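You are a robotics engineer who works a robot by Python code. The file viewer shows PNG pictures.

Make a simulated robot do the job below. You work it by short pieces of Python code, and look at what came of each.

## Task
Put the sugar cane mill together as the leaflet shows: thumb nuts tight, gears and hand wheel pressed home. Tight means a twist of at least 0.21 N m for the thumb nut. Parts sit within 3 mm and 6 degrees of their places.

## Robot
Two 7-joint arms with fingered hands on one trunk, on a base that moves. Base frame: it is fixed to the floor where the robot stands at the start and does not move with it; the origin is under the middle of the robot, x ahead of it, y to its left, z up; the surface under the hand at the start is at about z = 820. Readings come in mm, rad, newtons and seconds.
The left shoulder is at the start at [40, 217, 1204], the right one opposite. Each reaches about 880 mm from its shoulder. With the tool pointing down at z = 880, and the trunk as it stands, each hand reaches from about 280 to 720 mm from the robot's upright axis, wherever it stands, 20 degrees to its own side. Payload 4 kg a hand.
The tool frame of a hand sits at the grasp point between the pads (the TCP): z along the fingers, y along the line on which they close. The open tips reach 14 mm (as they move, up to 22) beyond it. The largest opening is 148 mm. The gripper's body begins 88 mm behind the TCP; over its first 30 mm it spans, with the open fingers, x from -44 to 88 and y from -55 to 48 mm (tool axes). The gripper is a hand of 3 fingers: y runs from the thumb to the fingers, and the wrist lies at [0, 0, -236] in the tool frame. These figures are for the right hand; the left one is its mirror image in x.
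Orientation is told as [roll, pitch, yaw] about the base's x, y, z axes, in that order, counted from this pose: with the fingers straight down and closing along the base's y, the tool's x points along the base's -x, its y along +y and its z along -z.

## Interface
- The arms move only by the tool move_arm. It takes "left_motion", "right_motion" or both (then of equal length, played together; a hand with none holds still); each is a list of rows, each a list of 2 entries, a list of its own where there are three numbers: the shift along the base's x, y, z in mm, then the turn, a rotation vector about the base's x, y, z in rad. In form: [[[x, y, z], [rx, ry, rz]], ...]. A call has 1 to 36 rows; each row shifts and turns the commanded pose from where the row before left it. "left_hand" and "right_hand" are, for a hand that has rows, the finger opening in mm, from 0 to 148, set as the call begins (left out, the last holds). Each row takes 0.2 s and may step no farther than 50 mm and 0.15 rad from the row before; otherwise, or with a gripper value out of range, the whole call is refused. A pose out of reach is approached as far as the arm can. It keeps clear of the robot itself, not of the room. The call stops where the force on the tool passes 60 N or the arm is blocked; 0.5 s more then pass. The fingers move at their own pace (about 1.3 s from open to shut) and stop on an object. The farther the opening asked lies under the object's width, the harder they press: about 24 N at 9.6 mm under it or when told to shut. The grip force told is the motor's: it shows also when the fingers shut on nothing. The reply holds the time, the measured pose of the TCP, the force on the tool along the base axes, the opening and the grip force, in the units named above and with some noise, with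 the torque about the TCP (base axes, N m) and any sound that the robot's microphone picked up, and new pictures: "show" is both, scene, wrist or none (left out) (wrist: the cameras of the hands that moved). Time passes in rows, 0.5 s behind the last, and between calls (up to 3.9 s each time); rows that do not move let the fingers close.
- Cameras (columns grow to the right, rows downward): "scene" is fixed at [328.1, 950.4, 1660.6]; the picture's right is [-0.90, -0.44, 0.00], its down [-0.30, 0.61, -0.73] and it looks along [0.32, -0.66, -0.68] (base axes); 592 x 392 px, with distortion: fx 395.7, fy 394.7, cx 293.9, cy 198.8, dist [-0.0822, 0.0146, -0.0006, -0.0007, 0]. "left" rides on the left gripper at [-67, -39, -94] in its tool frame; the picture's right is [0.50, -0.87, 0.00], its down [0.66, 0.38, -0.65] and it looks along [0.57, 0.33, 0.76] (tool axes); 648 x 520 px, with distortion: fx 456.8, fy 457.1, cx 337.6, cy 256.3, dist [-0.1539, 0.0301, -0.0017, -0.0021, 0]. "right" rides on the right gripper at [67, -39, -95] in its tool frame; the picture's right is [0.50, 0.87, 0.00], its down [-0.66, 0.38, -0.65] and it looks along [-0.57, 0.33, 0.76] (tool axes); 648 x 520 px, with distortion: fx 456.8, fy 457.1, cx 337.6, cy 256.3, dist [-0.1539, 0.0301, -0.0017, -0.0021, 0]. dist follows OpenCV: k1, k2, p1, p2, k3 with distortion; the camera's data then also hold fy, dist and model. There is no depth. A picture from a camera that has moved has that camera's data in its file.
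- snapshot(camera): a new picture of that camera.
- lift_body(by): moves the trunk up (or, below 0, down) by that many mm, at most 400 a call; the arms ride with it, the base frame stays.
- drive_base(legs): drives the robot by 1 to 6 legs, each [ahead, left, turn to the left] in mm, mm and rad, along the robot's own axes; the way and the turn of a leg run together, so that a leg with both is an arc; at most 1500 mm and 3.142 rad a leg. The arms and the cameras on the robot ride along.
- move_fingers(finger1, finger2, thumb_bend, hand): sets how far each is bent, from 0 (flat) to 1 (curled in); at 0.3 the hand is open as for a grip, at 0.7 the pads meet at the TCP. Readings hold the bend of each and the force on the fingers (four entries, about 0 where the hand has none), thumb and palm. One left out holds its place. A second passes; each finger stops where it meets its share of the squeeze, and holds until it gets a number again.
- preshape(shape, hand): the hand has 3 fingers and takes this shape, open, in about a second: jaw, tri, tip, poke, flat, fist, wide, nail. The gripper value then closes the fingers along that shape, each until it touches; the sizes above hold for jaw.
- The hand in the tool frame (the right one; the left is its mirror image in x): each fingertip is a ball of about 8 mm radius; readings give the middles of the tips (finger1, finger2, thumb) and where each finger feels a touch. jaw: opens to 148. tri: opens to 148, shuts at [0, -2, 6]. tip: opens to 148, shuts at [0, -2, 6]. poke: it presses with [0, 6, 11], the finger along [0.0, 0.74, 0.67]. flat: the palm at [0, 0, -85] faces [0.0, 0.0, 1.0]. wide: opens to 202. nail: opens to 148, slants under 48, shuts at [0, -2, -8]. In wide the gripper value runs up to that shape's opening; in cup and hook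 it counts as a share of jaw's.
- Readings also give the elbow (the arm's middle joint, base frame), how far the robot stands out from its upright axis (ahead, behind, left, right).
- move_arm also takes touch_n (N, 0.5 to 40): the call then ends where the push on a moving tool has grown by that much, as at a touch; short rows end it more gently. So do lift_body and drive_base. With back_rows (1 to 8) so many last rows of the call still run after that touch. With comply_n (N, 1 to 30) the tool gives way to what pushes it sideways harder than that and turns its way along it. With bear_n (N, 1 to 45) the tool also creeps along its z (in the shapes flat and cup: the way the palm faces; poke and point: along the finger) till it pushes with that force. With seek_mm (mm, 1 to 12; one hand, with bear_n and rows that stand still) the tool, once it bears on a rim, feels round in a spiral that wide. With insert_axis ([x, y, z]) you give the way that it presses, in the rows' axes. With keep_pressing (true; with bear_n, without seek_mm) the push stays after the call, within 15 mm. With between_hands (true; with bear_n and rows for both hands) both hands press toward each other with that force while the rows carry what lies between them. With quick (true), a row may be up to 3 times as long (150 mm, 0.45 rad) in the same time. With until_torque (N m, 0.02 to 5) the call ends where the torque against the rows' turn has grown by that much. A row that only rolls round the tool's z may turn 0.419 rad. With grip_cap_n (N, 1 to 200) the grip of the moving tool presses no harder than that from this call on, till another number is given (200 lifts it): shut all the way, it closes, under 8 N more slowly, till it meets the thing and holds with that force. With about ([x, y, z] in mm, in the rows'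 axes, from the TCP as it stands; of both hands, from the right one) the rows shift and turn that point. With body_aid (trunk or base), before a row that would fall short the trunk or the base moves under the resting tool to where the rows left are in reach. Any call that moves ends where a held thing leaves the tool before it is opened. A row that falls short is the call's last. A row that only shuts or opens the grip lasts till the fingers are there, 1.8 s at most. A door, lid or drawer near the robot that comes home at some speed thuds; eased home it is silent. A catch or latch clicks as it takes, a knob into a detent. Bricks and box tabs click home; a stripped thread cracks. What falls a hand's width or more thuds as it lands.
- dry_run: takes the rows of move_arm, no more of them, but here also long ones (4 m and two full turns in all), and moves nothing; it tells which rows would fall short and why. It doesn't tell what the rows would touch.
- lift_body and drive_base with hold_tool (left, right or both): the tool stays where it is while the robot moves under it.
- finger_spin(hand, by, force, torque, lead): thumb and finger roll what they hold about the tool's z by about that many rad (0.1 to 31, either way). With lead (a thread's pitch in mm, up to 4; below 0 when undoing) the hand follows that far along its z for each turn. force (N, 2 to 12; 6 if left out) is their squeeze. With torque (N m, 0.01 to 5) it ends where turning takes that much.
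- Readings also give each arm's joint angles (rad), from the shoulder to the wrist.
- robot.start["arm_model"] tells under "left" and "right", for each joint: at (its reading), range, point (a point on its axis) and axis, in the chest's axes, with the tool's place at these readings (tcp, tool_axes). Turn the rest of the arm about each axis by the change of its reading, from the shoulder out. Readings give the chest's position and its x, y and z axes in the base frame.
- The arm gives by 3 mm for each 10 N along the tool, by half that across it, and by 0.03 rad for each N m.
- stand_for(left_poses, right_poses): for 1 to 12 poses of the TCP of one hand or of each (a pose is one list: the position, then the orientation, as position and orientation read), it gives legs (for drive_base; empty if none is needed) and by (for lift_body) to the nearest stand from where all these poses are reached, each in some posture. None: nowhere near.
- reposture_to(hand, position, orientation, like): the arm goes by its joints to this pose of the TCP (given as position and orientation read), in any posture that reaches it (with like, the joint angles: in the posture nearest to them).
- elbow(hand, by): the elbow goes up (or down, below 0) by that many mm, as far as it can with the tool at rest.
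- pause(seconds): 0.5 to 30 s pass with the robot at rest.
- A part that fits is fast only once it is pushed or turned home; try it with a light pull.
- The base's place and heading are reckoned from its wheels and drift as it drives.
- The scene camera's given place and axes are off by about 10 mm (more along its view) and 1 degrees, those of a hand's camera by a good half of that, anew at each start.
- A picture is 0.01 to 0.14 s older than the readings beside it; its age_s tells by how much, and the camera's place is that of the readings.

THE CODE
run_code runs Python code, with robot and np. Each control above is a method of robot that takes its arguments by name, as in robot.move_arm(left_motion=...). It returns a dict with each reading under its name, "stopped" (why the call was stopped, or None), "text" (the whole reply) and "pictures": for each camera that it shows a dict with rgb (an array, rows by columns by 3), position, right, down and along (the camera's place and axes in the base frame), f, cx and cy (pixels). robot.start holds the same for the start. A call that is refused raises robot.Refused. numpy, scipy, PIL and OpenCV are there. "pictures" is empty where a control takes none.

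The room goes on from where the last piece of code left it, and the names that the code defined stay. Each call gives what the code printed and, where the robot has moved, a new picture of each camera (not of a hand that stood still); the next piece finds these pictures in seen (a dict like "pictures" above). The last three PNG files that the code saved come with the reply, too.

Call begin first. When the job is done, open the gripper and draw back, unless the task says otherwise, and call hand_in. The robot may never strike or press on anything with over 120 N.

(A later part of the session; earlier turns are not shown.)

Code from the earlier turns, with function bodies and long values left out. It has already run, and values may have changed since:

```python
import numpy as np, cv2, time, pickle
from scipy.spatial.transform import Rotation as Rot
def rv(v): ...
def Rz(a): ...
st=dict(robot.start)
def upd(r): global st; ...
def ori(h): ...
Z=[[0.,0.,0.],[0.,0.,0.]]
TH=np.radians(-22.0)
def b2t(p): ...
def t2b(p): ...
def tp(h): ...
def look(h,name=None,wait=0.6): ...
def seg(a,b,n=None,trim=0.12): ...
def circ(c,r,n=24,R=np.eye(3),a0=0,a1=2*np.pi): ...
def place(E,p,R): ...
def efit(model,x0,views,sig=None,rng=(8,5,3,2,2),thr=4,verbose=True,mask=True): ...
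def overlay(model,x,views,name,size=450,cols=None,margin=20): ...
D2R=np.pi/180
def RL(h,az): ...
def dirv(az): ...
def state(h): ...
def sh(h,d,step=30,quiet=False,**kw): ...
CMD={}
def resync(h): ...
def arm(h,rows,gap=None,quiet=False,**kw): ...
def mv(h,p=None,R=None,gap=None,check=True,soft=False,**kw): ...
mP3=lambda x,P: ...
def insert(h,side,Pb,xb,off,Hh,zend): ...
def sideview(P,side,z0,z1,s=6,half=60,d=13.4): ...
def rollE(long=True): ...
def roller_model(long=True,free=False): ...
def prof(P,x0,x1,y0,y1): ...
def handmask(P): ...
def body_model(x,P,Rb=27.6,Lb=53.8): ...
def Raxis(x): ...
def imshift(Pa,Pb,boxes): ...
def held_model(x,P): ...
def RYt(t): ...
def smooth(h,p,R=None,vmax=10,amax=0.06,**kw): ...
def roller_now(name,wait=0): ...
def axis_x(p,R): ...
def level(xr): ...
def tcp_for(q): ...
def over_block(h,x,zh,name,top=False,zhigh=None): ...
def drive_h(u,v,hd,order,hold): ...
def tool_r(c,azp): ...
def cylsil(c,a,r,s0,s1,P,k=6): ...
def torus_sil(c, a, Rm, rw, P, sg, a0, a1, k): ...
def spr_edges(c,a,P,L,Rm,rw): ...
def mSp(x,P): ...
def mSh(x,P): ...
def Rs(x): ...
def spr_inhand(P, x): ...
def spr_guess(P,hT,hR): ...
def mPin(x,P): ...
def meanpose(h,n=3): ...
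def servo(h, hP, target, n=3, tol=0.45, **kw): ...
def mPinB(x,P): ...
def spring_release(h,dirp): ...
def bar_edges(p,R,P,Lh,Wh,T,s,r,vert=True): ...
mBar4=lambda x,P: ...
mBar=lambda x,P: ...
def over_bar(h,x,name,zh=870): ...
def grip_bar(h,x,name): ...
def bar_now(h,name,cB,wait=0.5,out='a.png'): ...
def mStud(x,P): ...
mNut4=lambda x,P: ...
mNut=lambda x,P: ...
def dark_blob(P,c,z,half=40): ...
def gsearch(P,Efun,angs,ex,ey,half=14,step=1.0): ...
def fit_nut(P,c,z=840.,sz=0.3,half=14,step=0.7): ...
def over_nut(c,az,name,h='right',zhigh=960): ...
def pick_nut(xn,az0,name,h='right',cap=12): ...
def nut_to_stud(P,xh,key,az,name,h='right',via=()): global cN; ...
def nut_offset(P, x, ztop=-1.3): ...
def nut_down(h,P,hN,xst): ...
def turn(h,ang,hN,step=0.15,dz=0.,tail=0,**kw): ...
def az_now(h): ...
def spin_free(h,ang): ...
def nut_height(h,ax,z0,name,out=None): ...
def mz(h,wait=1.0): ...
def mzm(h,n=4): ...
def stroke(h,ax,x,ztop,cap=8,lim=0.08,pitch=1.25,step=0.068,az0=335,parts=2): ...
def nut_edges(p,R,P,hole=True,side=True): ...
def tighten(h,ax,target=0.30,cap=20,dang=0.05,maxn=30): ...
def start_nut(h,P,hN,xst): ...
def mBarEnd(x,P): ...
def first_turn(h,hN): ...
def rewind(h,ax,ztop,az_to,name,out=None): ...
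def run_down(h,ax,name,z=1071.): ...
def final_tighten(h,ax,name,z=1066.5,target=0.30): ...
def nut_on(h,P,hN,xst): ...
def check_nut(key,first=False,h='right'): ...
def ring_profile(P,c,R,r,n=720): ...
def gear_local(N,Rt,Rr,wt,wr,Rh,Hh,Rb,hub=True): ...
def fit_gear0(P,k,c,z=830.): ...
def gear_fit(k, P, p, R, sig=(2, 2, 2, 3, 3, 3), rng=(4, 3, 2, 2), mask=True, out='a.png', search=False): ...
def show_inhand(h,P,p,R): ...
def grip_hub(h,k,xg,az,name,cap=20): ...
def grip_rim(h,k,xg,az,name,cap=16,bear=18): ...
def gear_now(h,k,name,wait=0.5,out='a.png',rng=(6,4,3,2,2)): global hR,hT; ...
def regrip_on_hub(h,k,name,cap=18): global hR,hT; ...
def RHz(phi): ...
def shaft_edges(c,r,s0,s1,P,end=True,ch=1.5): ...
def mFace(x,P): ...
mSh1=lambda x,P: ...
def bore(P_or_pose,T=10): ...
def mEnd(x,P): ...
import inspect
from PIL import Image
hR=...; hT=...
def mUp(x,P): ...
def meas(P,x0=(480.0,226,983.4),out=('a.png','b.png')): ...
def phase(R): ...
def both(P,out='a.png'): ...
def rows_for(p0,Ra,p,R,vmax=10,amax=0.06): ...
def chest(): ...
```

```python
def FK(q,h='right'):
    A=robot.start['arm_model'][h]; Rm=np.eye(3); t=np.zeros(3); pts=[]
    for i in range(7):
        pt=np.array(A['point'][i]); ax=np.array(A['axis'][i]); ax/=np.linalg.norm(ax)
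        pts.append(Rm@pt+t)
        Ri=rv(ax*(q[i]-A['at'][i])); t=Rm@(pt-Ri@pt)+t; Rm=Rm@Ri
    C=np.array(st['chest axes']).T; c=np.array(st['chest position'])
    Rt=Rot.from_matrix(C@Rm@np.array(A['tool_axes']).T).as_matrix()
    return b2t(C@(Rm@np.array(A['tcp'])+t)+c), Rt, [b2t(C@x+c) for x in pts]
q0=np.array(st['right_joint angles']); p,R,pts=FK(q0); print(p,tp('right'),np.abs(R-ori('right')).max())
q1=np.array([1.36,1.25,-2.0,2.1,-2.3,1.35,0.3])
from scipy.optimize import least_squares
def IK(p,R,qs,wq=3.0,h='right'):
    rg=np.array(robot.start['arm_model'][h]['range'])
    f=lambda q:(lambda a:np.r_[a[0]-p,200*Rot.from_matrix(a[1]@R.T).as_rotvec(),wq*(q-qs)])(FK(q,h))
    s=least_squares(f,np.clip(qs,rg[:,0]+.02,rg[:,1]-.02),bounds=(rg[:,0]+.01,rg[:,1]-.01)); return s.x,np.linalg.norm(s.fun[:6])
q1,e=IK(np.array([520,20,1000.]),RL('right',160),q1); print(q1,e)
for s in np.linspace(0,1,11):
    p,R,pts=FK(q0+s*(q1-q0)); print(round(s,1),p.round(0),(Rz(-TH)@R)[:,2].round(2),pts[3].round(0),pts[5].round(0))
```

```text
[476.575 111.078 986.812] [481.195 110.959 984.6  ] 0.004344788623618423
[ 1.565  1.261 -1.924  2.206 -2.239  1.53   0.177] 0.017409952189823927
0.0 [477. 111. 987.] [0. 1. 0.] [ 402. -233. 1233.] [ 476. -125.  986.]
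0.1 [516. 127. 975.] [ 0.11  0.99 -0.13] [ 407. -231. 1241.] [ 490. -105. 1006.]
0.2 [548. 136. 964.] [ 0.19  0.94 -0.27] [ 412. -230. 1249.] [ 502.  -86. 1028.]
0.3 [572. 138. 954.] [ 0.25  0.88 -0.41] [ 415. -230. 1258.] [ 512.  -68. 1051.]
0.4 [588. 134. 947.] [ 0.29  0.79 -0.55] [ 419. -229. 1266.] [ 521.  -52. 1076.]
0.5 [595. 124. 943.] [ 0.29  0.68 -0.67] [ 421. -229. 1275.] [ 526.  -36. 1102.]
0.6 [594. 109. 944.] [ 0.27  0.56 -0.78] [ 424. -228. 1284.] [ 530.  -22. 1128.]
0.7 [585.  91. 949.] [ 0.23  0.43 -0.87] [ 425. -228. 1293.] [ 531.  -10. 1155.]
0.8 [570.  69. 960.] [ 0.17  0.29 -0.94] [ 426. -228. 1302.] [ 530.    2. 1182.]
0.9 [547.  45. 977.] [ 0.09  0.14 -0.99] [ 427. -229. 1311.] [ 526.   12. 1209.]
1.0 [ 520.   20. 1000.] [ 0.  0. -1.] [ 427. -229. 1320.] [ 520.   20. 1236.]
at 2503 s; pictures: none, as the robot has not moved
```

```python
def jrows(h,q0,q1,n=24,start=None):
    f=np.minimum(1,np.minimum(np.arange(n)+.5,n-np.arange(n)-.5)/(0.2*n)); s=np.r_[0,np.cumsum(f)/f.sum()]
    Pz=[FK(q0+x*(q1-q0),h)[:2] for x in s]
    return [[list(map(float,t2b(b[0])-t2b(a[0]))),list(map(float,Rot.from_matrix(b[1]@a[1].T).as_rotvec()))] for a,b in zip(Pz,Pz[1:])]
arm('right',[Z]*4,gap=50,quiet=True)
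rows=jrows('right',q0,q1,20)
t=robot.dry_run(right_motion=rows)['text']; print(t[:200])
assert 'every row' in t
arm('right',rows,quiet=True); state('right')
smooth('right',(547,-26,935),RL('right',165),vmax=12)
Pw=[look('right','w0',0.6)]; state('right')
smooth('right',(547,-26,935),RL('right',225),amax=0.1); Pw.append(look('right','w1',0.6)); state('right')
smooth('right',(547,-26,935),RL('right',285),amax=0.1); Pw.append(look('right','w2',0.6)); state('right')
Image.fromarray(np.hstack([P['rgb'] for P in Pw[:2]])).save('a.png')
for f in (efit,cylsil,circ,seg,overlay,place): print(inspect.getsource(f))
```

```text
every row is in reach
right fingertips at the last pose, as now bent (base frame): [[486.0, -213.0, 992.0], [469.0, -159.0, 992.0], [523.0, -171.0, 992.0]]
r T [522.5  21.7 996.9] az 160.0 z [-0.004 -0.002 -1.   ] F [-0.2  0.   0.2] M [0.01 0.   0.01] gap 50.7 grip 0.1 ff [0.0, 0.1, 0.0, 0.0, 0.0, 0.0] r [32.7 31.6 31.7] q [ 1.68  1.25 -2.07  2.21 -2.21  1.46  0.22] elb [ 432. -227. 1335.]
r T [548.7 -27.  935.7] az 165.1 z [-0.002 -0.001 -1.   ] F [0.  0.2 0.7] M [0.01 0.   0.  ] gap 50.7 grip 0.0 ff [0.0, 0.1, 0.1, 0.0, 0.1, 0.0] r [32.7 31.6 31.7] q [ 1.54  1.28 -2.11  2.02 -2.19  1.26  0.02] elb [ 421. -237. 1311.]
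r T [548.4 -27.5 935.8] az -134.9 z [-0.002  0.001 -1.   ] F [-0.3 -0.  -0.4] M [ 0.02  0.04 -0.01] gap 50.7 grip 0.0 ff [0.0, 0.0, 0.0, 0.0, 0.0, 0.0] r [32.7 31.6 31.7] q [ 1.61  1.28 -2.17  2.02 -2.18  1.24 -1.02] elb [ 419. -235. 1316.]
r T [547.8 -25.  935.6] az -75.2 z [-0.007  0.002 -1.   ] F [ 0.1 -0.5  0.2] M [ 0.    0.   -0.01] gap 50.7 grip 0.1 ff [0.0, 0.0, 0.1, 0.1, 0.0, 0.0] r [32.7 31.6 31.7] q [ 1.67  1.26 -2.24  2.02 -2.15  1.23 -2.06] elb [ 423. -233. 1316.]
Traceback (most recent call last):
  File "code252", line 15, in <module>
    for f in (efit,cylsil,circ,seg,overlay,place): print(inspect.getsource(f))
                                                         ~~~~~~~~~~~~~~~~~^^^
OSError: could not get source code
at 2521 s; pictures: scene, right, a.png
```

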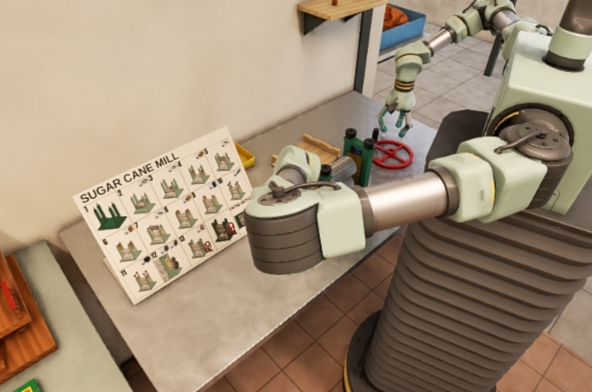

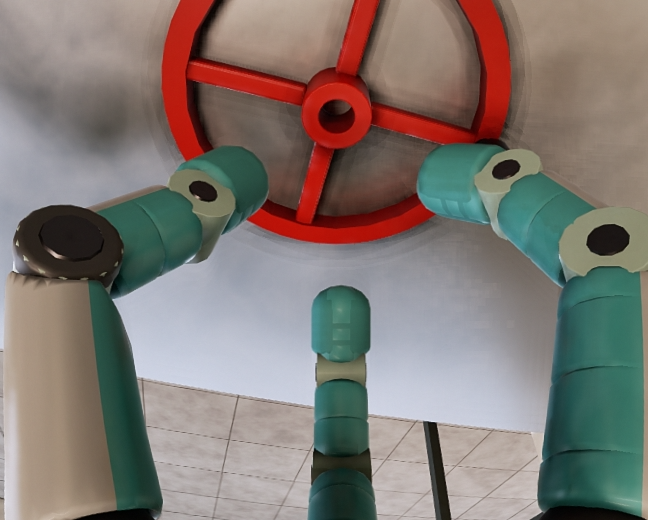

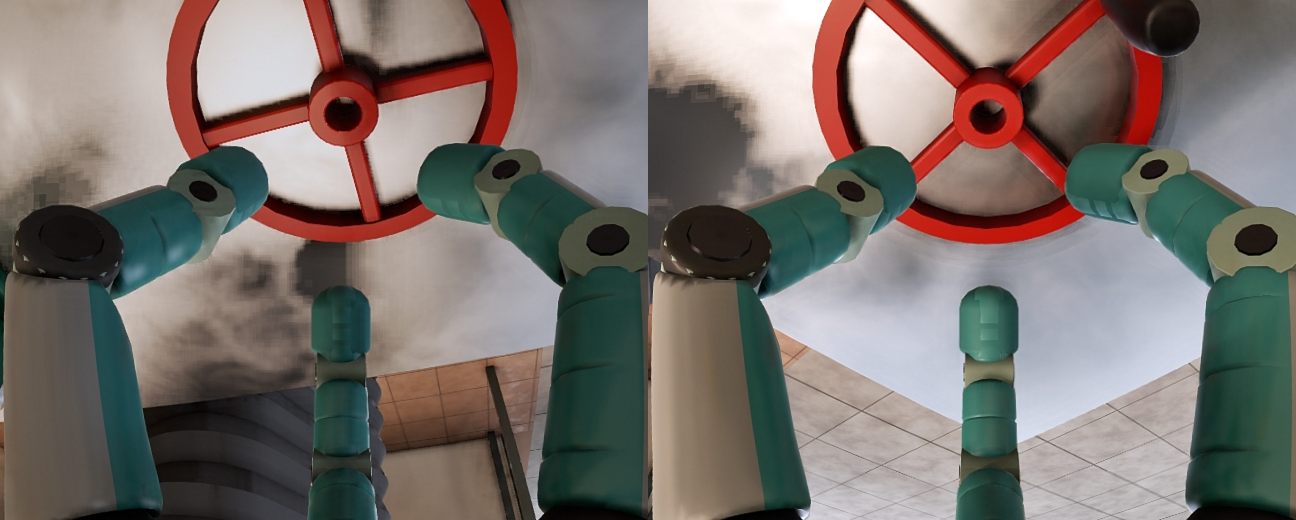

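```python
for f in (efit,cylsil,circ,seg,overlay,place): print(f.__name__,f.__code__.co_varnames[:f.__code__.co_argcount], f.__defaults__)
def mW0(x,P):
    u,v,zt,Rh,Rb,zr,Ro,Ri=x
    return np.vstack([circ([u,v,zt],Rh,32),circ([u,v,zt],Rb,20),circ([u,v,zr],Ro,60),circ([u,v,zr],Ri,60)])
x=efit(mW0,np.array([547.3,-26,843,15.75,8.15,832,82,70]),Pw,sig=(3,3,3,1,1,4,3,4),rng=(8,5,3,2,2))
overlay(mW0,x,Pw,'a.png',600,margin=10)
P=Pw[2]; Image.fromarray(P['rgb'][20:200,240:440]).resize((1000,900),Image.BICUBIC).save('b.png')
```

```text
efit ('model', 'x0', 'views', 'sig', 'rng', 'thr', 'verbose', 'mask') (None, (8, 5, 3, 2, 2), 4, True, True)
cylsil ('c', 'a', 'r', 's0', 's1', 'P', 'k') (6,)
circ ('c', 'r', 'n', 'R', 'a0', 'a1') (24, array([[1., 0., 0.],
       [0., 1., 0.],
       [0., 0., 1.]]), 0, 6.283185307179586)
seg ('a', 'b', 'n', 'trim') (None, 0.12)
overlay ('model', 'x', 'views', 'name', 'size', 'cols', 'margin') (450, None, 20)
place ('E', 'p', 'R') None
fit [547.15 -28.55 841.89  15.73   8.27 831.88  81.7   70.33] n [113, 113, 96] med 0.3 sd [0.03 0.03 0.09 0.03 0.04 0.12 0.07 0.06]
at 2521 s; pictures: a.png, b.png
```

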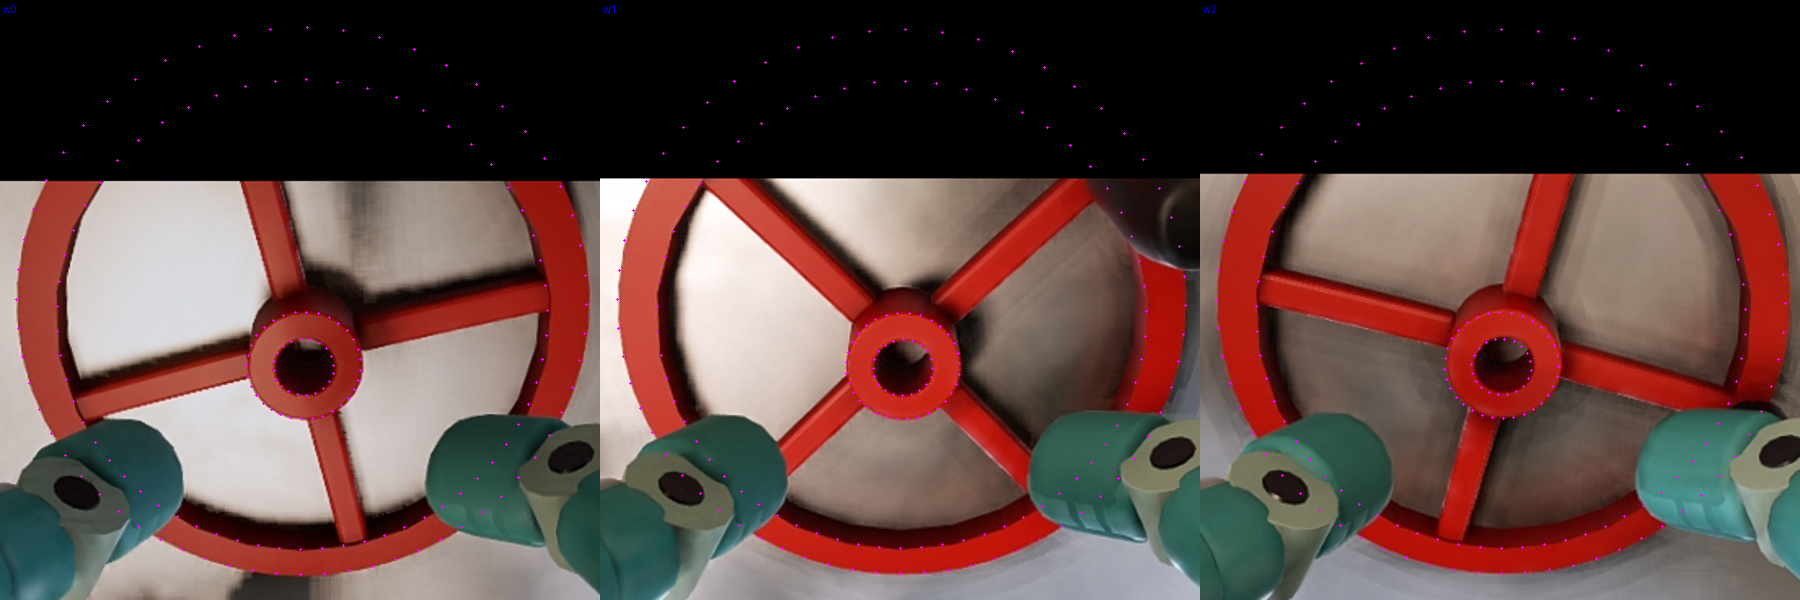

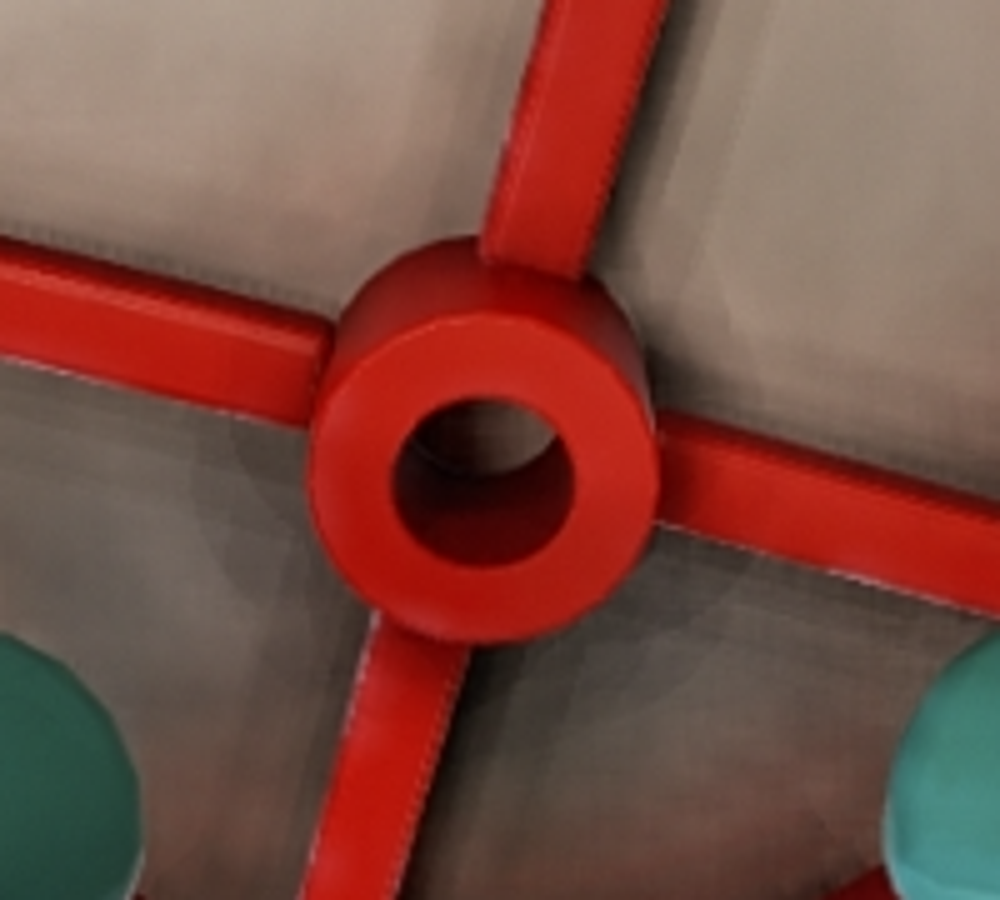

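```python
W=dict(zip('u v zt Rh Rb zr Ro Ri'.split(),x))
def spokes(c,R,w,zs,zb,P,n=8):
    cam=R.T@(P['position']-c); E=[]
    for k in range(4):
        e=dirv(90*k); nn=dirv(90*k+90)
        for s in (1,-1):
            z=zb if s*(nn@cam)>w else zs
            E.append(seg(22*e+s*w*nn+[0,0,z],64*e+s*w*nn+[0,0,z],n,0.02))
    return place(np.vstack(E),c,R)
print(Pw[0]['position'],Pw[0]['tp'])
def mSp(y,P): return spokes(np.array([y[4],y[5],0]),Rz(y[0]*D2R),y[1],y[2],y[3],P)
y=efit(mSp,np.array([1,5,829,823,W['u'],W['v']]),Pw,sig=(4,1,3,3,.5,.5),rng=(8,5,3,2,2))
overlay(mSp,y,Pw,'a.png',600,margin=10)
```

```text
[ 630.166  -46.245 1036.62 ] [548.693 -27.037 935.7  ]
fit [ -0.06   4.73 828.79 820.35 547.43 -28.63] n [46, 43, 53] med 0.47 sd [0.04 0.07 0.26 0.27 0.05 0.05]
at 2521 s; pictures: a.png
```

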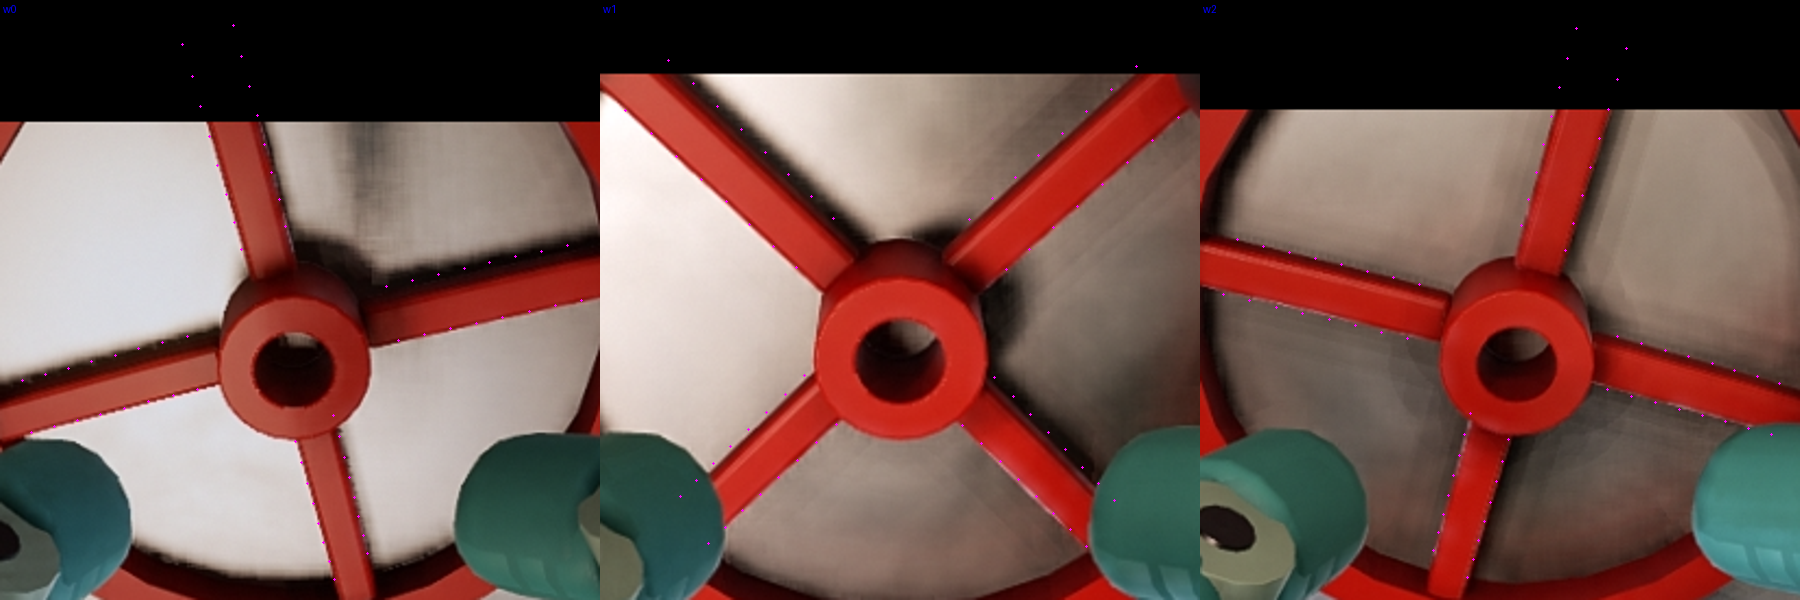

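```python
WE0=np.vstack([circ([0,0,0],W['Rh'],32),circ([0,0,0],W['Rb'],20),circ([0,0,-10],W['Ro'],72),circ([0,0,-10],W['Ri'],72)])
def wheel_edges(p,R,P): return np.vstack([place(WE0,p,R),spokes(p,R,4.4,-12.5,-18.5,P)])
def wheel_fit(P,p,R,sig=(2,2,2,3,3,3),rng=(6,4,3,2,2),out='a.png'):
    m=lambda y,P: wheel_edges(p+np.array(y[:3]),R@rv(np.array(y[3:])*D2R),P)
    y=efit(m,np.zeros(6),[P],sig=sig,rng=rng)
    if out: overlay(m,y,[P],out,900,margin=5)
    return p+y[:3],R@rv(y[3:]*D2R)
def wheel_now(name,wait=0.5,out='a.png',rng=(8,6,4,3,2,2)):
    global hT,hR
    P=look('right',name,wait); p,R=wheel_fit(P,P['tp']+P['tR']@hT,P['tR']@hR,rng=rng,out=out); hT,hR=show_inhand('right',P,p,R); return P,p,R
h='right'
mv(h,(547.3,-28.5,865),RL(h,285),gap=42,step=8); P=look(h,'w3',0.6)
p,R=wheel_fit(P,np.array([547.3,-28.5,842.]),np.eye(3),sig=(3,3,.3,.2,.2,3)); print(p); state(h)
```

```text
fit [-0.7   0.87  0.04 -0.11  0.01 -0.53] n [179] med 0.26 sd [0.03 0.04 0.05 0.05 0.05 0.05]
[546.603 -27.632 842.035]
r T [548.  -26.7 864.8] az -75.2 z [-0.007  0.002 -1.   ] F [-0.4  0.2  0.1] M [ 0.04 -0.01  0.01] gap 42.1 grip 0.0 ff [0.0, 0.1, 0.1, 0.1, 0.1, 0.1] r [28.6 29.4 28.6] q [ 1.46  1.18 -2.23  1.89 -2.18  1.03 -1.96] elb [ 443. -211. 1289.]
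at 2524 s; pictures: scene, right, a.png
```

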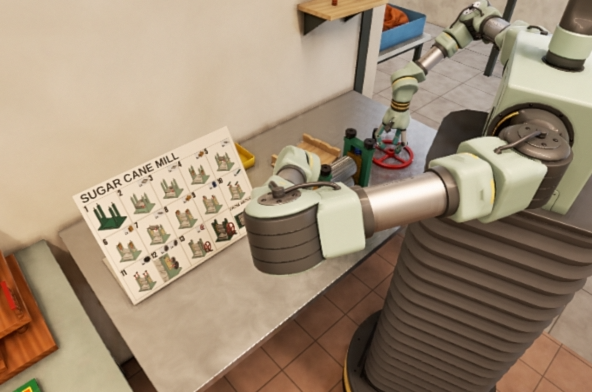

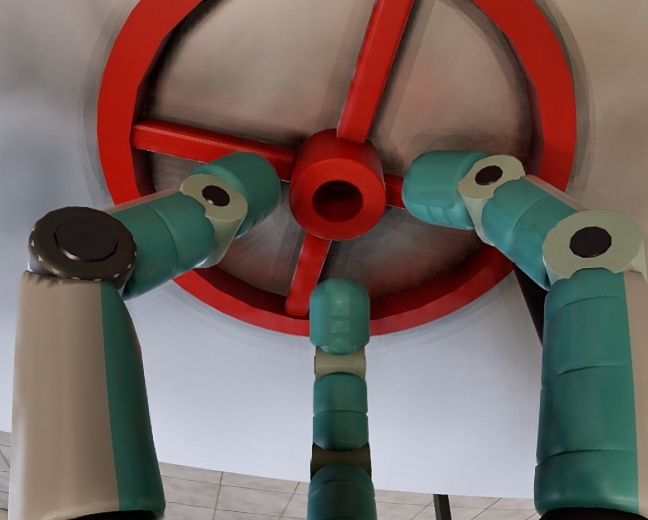

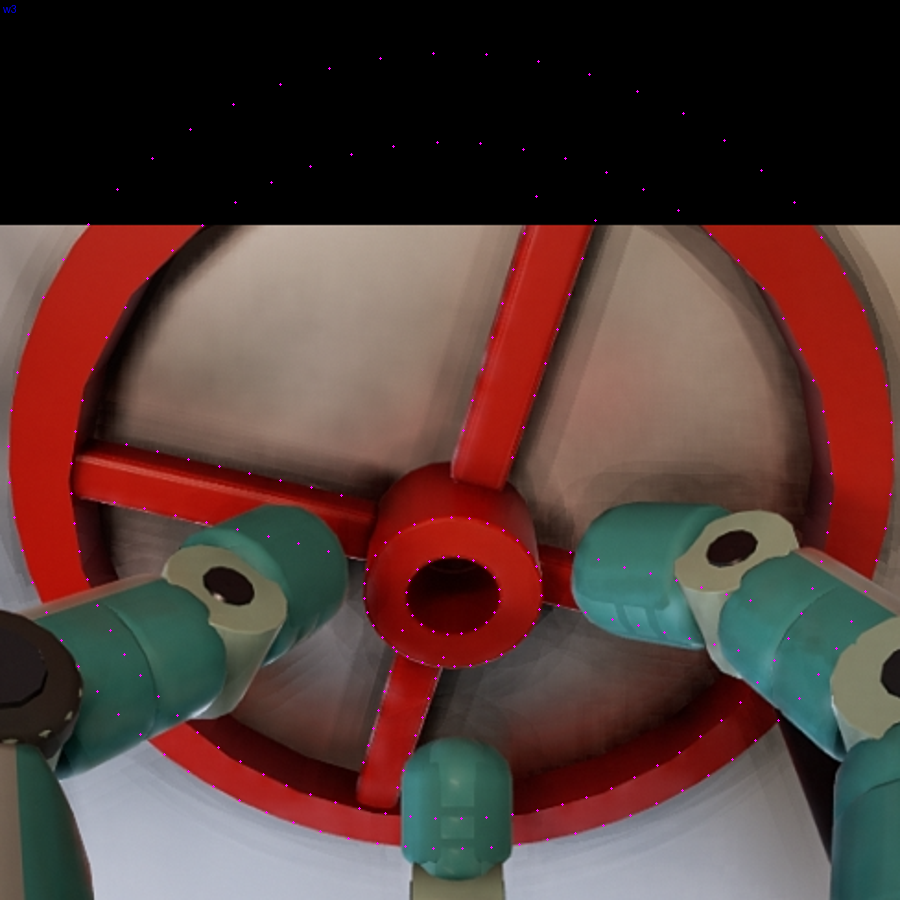

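```python
pw=p.copy(); Rw=R.copy()
p0,R0=meanpose(h,2); sh(h,[0.8*(pw[0]-p0[0]),0.8*(pw[1]-p0[1]),-10],step=2)
r=sh(h,[0,0,-18],step=1,touch_n=3)
assert r['stopped'] and tp(h)[2]<847
arm(h,[Z]*5,bear_n=12,quiet=True,keep_pressing=True); state(h)
arm(h,[Z]*8,gap=0,grip_cap_n=24,bear_n=12,quiet=True); state(h); print(st[h+'_fingertips']); upd(robot.pause(seconds=0.5)); resync(h)
P=look(h,'w4',0); p,R=wheel_fit(P,pw,Rw,sig=(3,3,1,1,1,3),out='b.png'); hT,hR=show_inhand(h,P,p,R)
sh(h,[0,0,9],step=2)
P,p,R=wheel_now('w5',0.6); print(p); state(h)
```

```text
r T [546.4 -27.8 853.9] az 179.7 z [-0.003  0.008 -1.   ] F [-0.6 -0.   0.3] M [ 0.03 -0.01  0.05] gap 42.1 grip 0.2 ff [0.1, 0.0, 0.0, 0.0, 0.1, 0.0] r [28.6 29.4 28.6] q [ 1.37  1.18 -2.15  1.87 -2.2   1.03 -1.96] elb [ 441. -211. 1278.]
    {'stops so far': 1}
r T [546.3 -28.6 844.2] az 179.7 z [-0.004  0.006 -1.   ] F [-1.   0.1  1.3] M [-0.01  0.01 -0.01] gap 42.7 grip 0.0 ff [0.0, 1.4, 0.1, 0.1, 0.0, 0.0] r [28.6 29.  28.6] q [ 1.35  1.16 -2.15  1.85 -2.21  1.   -1.95] elb [ 443. -207. 1271.]
    {'right_touch': [None, [-24.8, 11.7, 14.5], None], 'stops so far': 1, 'stopped in row 13 (right hand)': "the force on the tool changed by as much as was asked; the commanded pose now lies on the row's line, as far along as the tool got"}
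r T [546.6 -27.6 844.8] az 179.9 z [ 0.004  0.002 -1.   ] F [-0.4 -2.1 13.4] M [-0.27  0.1   0.01] gap 41.1 grip 0.0 ff [0.1, 10.1, 0.0, 0.1, 4.3, 0.0] r [28.6 28.3 28.6] q [ 1.34  1.16 -2.15  1.84 -2.22  1.   -1.95] elb [ 443. -205. 1272.]
r T [545.4 -27.9 843.8] az -179.9 z [-0.     0.008 -1.   ] F [-0.8 -1.7  8.1] M [-0.07  0.15  0.01] gap 29.6 grip 23.7 ff [20.2, 22.6, 0.0, 0.0, 24.3, 0.1] r [21.6 19.  18.9] q [ 1.34  1.16 -2.15  1.84 -2.22  1.   -1.95] elb [ 443. -205. 1272.]
[[18.8, 10.7, 4.6], [-16.3, 9.8, 4.7], [0.4, -18.9, 5.4]]
fit [-0.75 -1.49 -0.14  0.71 -0.37  0.27] n [48] med 0.83 sd [0.07 0.08 0.11 0.11 0.1  0.09]
  in tool [1.06 0.86 1.9 ] axis [-0.003  0.003 -1.   ] [[18.8, 10.7, 4.6], [-16.3, 9.8, 4.7], [0.4, -18.9, 5.4]] [21.6, 23.1, 0.0, 0.1, 25.3, 0.0]
r T [547.1 -28.6 849. ] az -179.9 z [ 0.002  0.009 -1.   ] F [-0.1  0.1 -3.3] M [0.02 0.03 0.02] gap 28.5 grip 24.0 ff [21.0, 19.8, 0.0, 0.1, 24.3, 0.1] r [20.6 19.1 20.1] q [ 1.35  1.17 -2.15  1.86 -2.22  1.01 -1.96] elb [ 443. -211. 1275.]
    {'right_touch': [[13.7, 8.4, 5.1], [-13.2, 5.9, 5.2], [-1.1, -16.0, 6.0]], 'stops so far': 1}
fit [ 0.45 -1.08  0.48  1.66 -0.39  0.16] n [52] med 0.71 sd [0.07 0.09 0.14 0.1  0.09 0.09]
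  in tool [1.99 1.57 1.4 ] axis [ 0.005  0.031 -0.999] [[18.0, 10.1, 5.2], [-16.9, 8.9, 5.5], [0.1, -20.1, 5.1]] [20.9, 19.7, 0.0, 0.0, 24.5, 0.0]
[546.895 -31.372 847.778]
r T [545.9 -29.  849.2] az -179.9 z [ 0.002  0.009 -1.   ] F [ 0.5 -0.4 -3. ] M [-0.02  0.01  0.  ] gap 28.5 grip 24.8 ff [20.9, 19.7, 0.0, 0.0, 24.5, 0.0] r [20.6 19.1 20.1] q [ 1.35  1.17 -2.15  1.86 -2.22  1.01 -1.96] elb [ 443. -212. 1275.]
at 2536 s; pictures: scene, right, b.png, a.png
```

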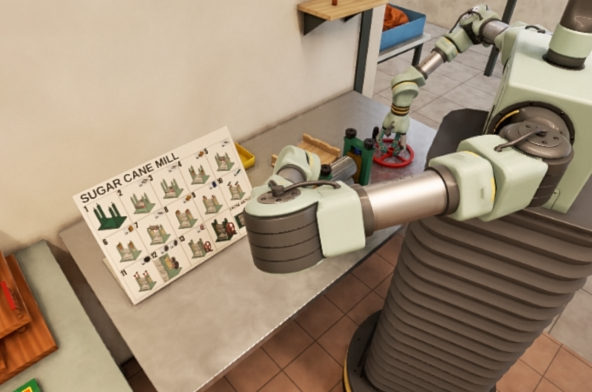

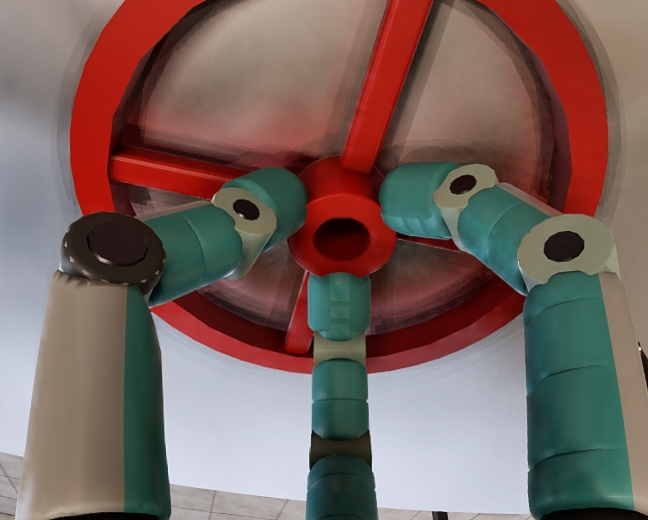

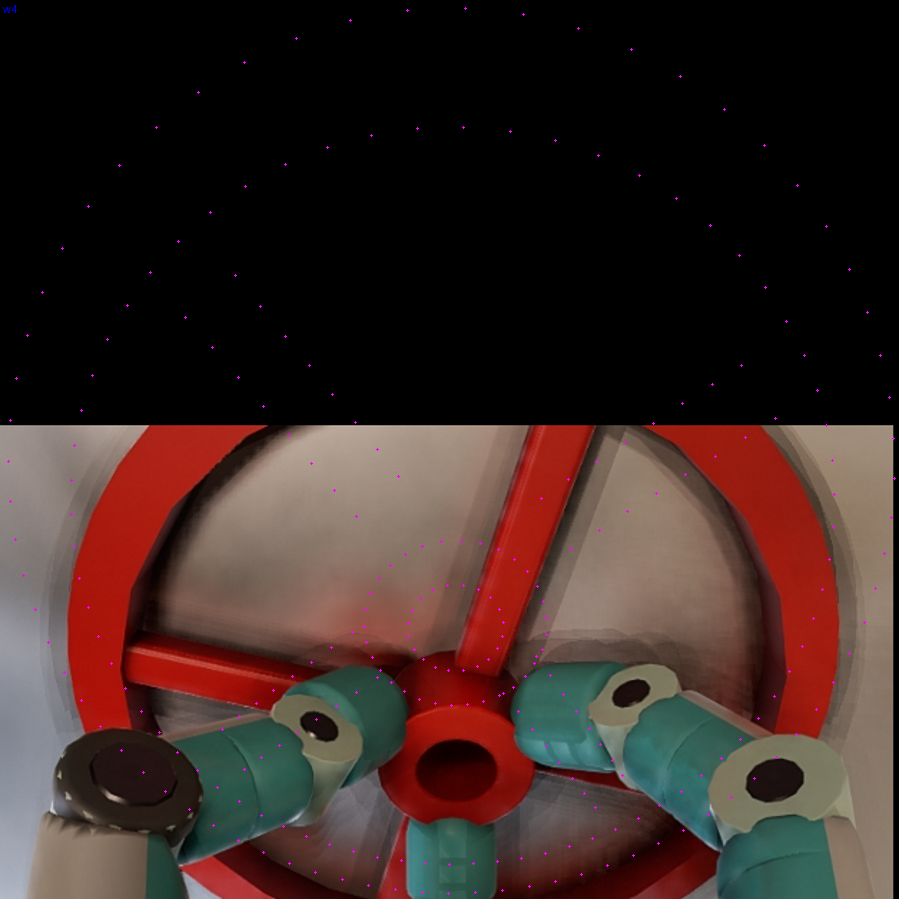

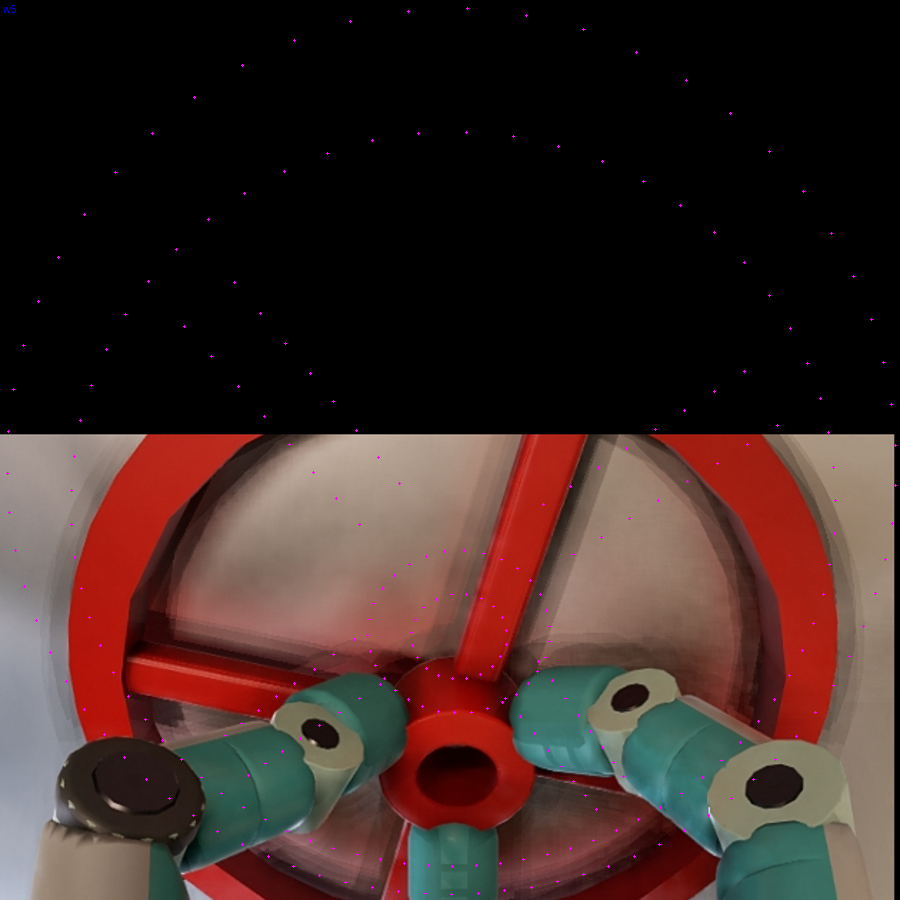

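```python
import types
mine={'x','y','P','p','R','d','w','ax','b','dd','s','a','f','t','e','q0','q1','W','h','res','im','RG','Rh','RS','Rn','pitch','want','tgt','AM','pts','rows','R0','p0','pw','Rw','pm','Rm','xu','XS','r','k','i','Pw','P2','R2','p2','pL','pS','az','am','azs'}
import dis
def gl(c):
    out={i.argval for i in dis.get_instructions(c) if i.opname=='LOAD_GLOBAL'}
    for k in c.co_consts:
        if isinstance(k,types.CodeType): out|=gl(k)
    return out
for n,fn in list(globals().items()):
    if isinstance(fn,types.FunctionType) and fn.__globals__ is globals():
        u=gl(fn.__code__)&mine
        if u: print(n,u,end=' | ')
print()
R0=np.diag([-1.,1,-1]); resync('right'); state('right'); state('left')
print(np.abs(FK(np.array(st['right_joint angles']))[1]-ori('right')).max())
```

```text
rpy2R {'R0'} | R2rpy {'R0'} | m {'d'} | mEnd {'p', 'R', 'a'} | both {'pitch', 'RG'} | 
r T [545.9 -29.  849.2] az -74.7 z [-0.001  0.002 -1.   ] F [ 0.5 -0.4 -3. ] M [-0.02  0.01  0.  ] gap 28.5 grip 24.8 ff [20.9, 19.7, 0.0, 0.0, 24.5, 0.0] r [20.6 19.1 20.1] q [ 1.35  1.17 -2.15  1.86 -2.22  1.01 -1.96] elb [ 443. -212. 1275.]
l T [369.5 599.5 962.3] az -90.3 z [-0.002  0.001 -1.   ] F [ 0.4 -0.3  0.3] M [-0.08  0.    0.01] gap 57.9 grip 0.0 ff [0.0, 0.0, 0.0, 0.0, 0.0, 0.0] r [36.4 35.6 37.3] q [ 1.56  0.87 -2.01  2.09 -2.22  1.41  1.04] elb [ 184.  784. 1309.]
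0.0033074473138670793
at 2536 s; pictures: none, as the robot has not moved
```

```python
P=look('right','w6',0)
p,R=wheel_fit(P,P['tp']+[0,0,-1.5],Rw,sig=(3,3,3,4,4,4),rng=(12,8,6,4,3,2,2),out=None); hT,hR=show_inhand('right',P,p,R)
p,R=wheel_fit(P,p,R,out='b.png'); hT,hR=show_inhand('right',P,p,R); print(p,R[:,2])
P,p,R=wheel_now('w7',3.0); print(p,R[:,2]); state('right')
```

```text
fit [ 1.09 -0.08 -0.38 -0.13  0.2   0.77] n [171] med 0.32 sd [0.03 0.04 0.04 0.04 0.04 0.04]
  in tool [0.2  1.07 1.88] axis [ 0.007  0.001 -1.   ] [[18.0, 10.1, 5.2], [-16.9, 8.9, 5.5], [0.1, -20.1, 5.1]] [20.9, 19.7, 0.0, 0.0, 24.5, 0.0]
fit [-0.    0.    0.01  0.02  0.    0.01] n [170] med 0.27 sd [0.03 0.04 0.04 0.04 0.04 0.04]
  in tool [0.2  1.07 1.87] axis [ 0.007  0.001 -1.   ] [[18.0, 10.1, 5.2], [-16.9, 8.9, 5.5], [0.1, -20.1, 5.1]] [20.9, 19.7, 0.0, 0.0, 24.5, 0.0]
[547.027 -29.109 847.332] [0.004 0.004 1.   ]
fit [-0.27 -0.22 -0.04  0.11 -0.16 -0.78] n [169] med 0.26 sd [0.03 0.03 0.04 0.04 0.04 0.04]
  in tool [-0.09  0.87  1.9 ] axis [ 0.004 -0.002 -1.   ] [[18.0, 10.1, 5.2], [-18.2, 9.3, 5.1], [0.1, -20.1, 5.1]] [20.3, 19.7, 0.0, 0.0, 24.6, 0.1]
[546.853 -29.293 847.195] [0.001 0.002 1.   ]
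r T [546.  -29.  849.1] az -74.7 z [-0.001  0.002 -1.   ] F [ 0.4 -0.8 -2.7] M [ 0.02  0.03 -0.06] gap 28.5 grip 23.9 ff [20.3, 19.7, 0.0, 0.0, 24.6, 0.1] r [20.6 20.4 20.1] q [ 1.35  1.17 -2.15  1.86 -2.22  1.01 -1.96] elb [ 443. -212. 1275.]
at 2539 s; pictures: scene, b.png, a.png
```

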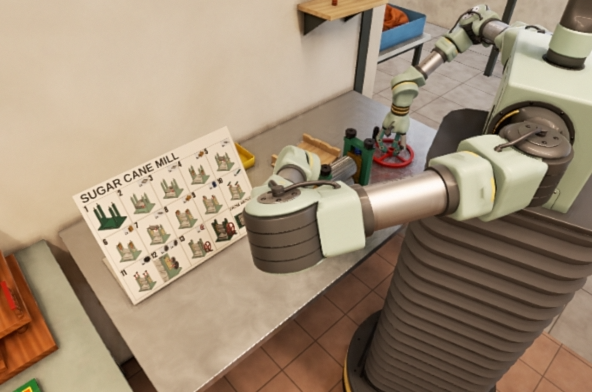

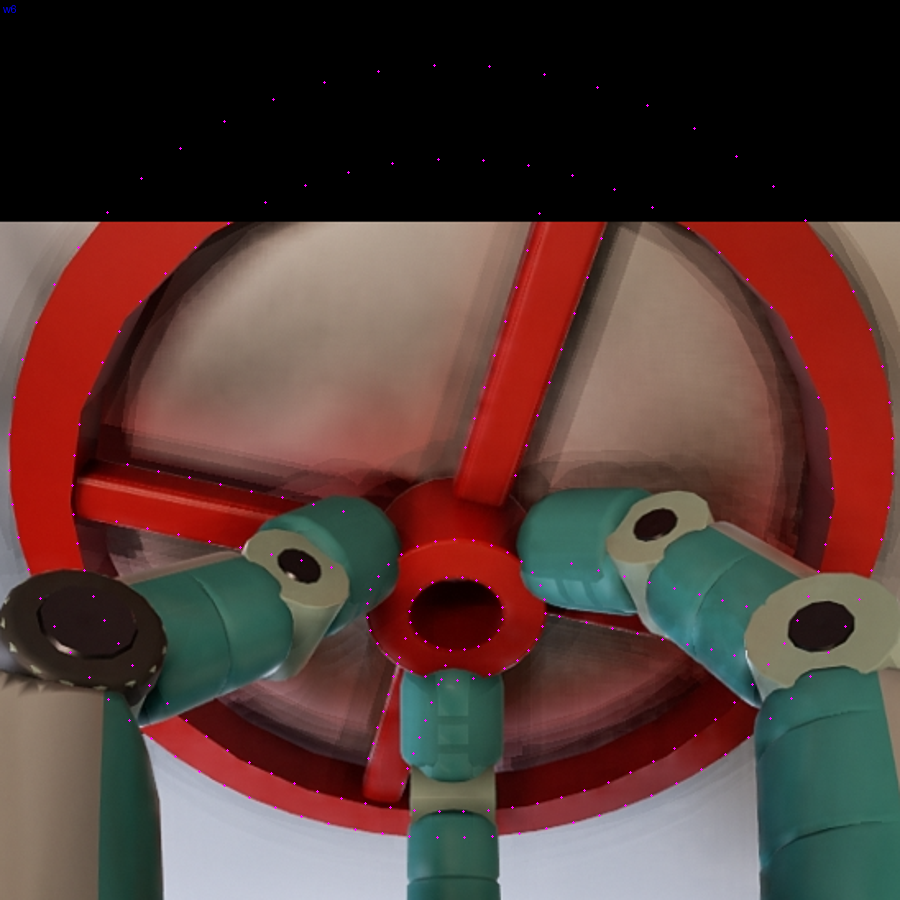

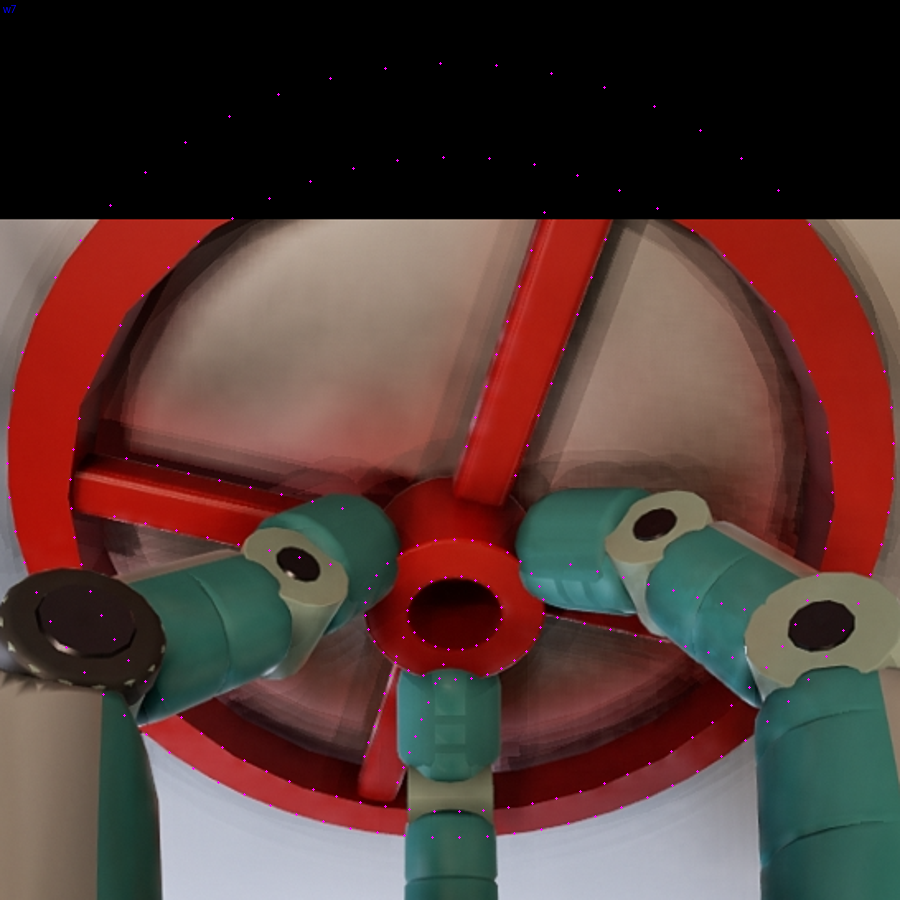

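```python
# wanted wheel pose: its z (hub/handle side) toward -v, handle (its x) down
RWf=np.array([[0,0,-1.],[1,0,0],[0,-1,0]]).T; print(np.linalg.det(RWf))
Rtf=Rz(TH)@RWf@hR.T
print((RWf@hR.T).round(2),RHz(75).round(2))
def path_rows(p1,R1,n=34,clear=14):
    pa,Ra=b2t(CMD['right'][0]),CMD['right'][1]; w_=Rot.from_matrix(R1@Ra.T).as_rotvec()
    f_=np.minimum(1,np.minimum(np.arange(n)+.5,n-np.arange(n)-.5)/(0.2*n)); s_=np.r_[0,np.cumsum(f_)/f_.sum()]
    ps=[];low=[]
    for s1 in s_:
        Rr=Rz(-TH)@rv(w_*s1)@Ra; cz=abs(Rr[2,2]); sz=np.sqrt(max(0,1-cz*cz))
        q=pa+(np.array(p1)-pa)*s1; q[2]=pa[2]+(p1[2]-pa[2])*sz; ps.append(q); low.append(q[2]-24*cz-82*sz-820)
    return [[list(map(float,t2b(b_)-t2b(a_))),list(map(float,w_*k))] for a_,b_,k in zip(ps,ps[1:],np.diff(s_))],np.round(low)
for p1 in [(490,70,930),(480,100,930),(510,60,930),(480,40,930)]:
    rws,low=path_rows(p1,Rtf); print(p1,robot.dry_run(right_motion=rws)['text'][:260],low.min())
```

```text
1.0
[[ 0.97 -0.25  0.  ]
 [-0.    0.    1.  ]
 [-0.25 -0.97  0.  ]] [[ 0.97 -0.26  0.  ]
 [ 0.    0.    1.  ]
 [-0.26 -0.97  0.  ]]
(490, 70, 930) every row is in reach
right fingertips at the last pose, as now bent (base frame): [[497.0, -123.0, 916.0], [465.0, -110.0, 926.0], [488.0, -119.0, 950.0]] 5.0
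(480, 100, 930) every row is in reach
right fingertips at the last pose, as now bent (base frame): [[499.0, -91.0, 916.0], [467.0, -77.0, 926.0], [490.0, -87.0, 950.0]] 5.0
(510, 60, 930) every row is in reach
right fingertips at the last pose, as now bent (base frame): [[510.0, -139.0, 916.0], [478.0, -126.0, 926.0], [501.0, -136.0, 950.0]] 5.0
(480, 40, 930) every row is in reach
right fingertips at the last pose, as now bent (base frame): [[475.0, -146.0, 916.0], [443.0, -132.0, 926.0], [466.0, -142.0, 950.0]] 5.0
at 2539 s; pictures: scene
```

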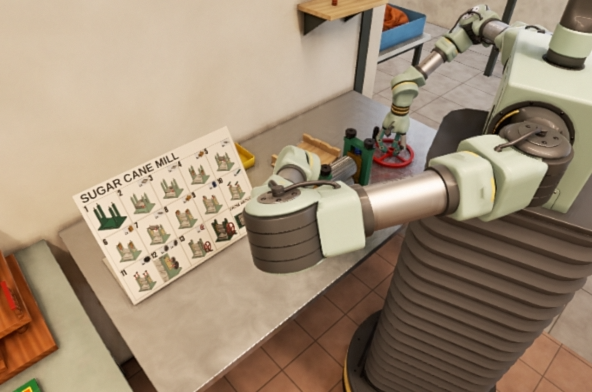

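```python
sh('right',[0,0,14],step=2.5,quiet=True)
rws,low=path_rows((483,85,932),Rtf); print(low)
t=robot.dry_run(right_motion=rws)['text']; assert 'every row' in t
r=arm('right',rws,quiet=True); print(r['stopped'],r.get('heard')); state('right')
P,p,R=wheel_now('w8',0.6,rng=(12,8,6,4,3,2,2)); print(p,R[:,2],R[:,0])
```

```text
[19. 19. 19. 19. 18. 18. 17. 17. 16. 16. 16. 16. 16. 16. 16. 16. 17. 17. 18. 19. 19. 20. 21. 22. 23. 24. 25. 26. 27. 28. 29. 29. 30. 30. 30.]
None None
r T [484.1  87.9 932.7] az 179.8 z [ 0.004  1.    -0.002] F [-0.6  0.1 -3.2] M [-0.06  0.01  0.01] gap 27.9 grip 24.1 ff [19.2, 23.3, 0.0, 0.0, 21.3, 0.0] r [19.1 21.3 20.1] q [ 0.51  1.17 -1.58  1.43 -0.05  1.37 -2.9 ] elb [ 371. -234. 1178.]
fit [-0.55 -0.24  0.87  1.85 -0.42 -3.39] n [170] med 0.27 sd [0.03 0.04 0.03 0.04 0.04 0.04]
  in tool [-0.84  0.16  1.66] axis [-0.029 -0.002 -1.   ] [[16.7, 9.3, 5.0], [-19.6, 8.3, 5.1], [-0.5, -18.9, 5.9]] [19.3, 23.7, 0.0, 0.0, 21.2, 0.0]
[483.087  89.42  932.55 ] [-0.031 -0.999  0.011] [-0.067 -0.009 -0.998]
at 2549 s; pictures: scene, right, a.png
```

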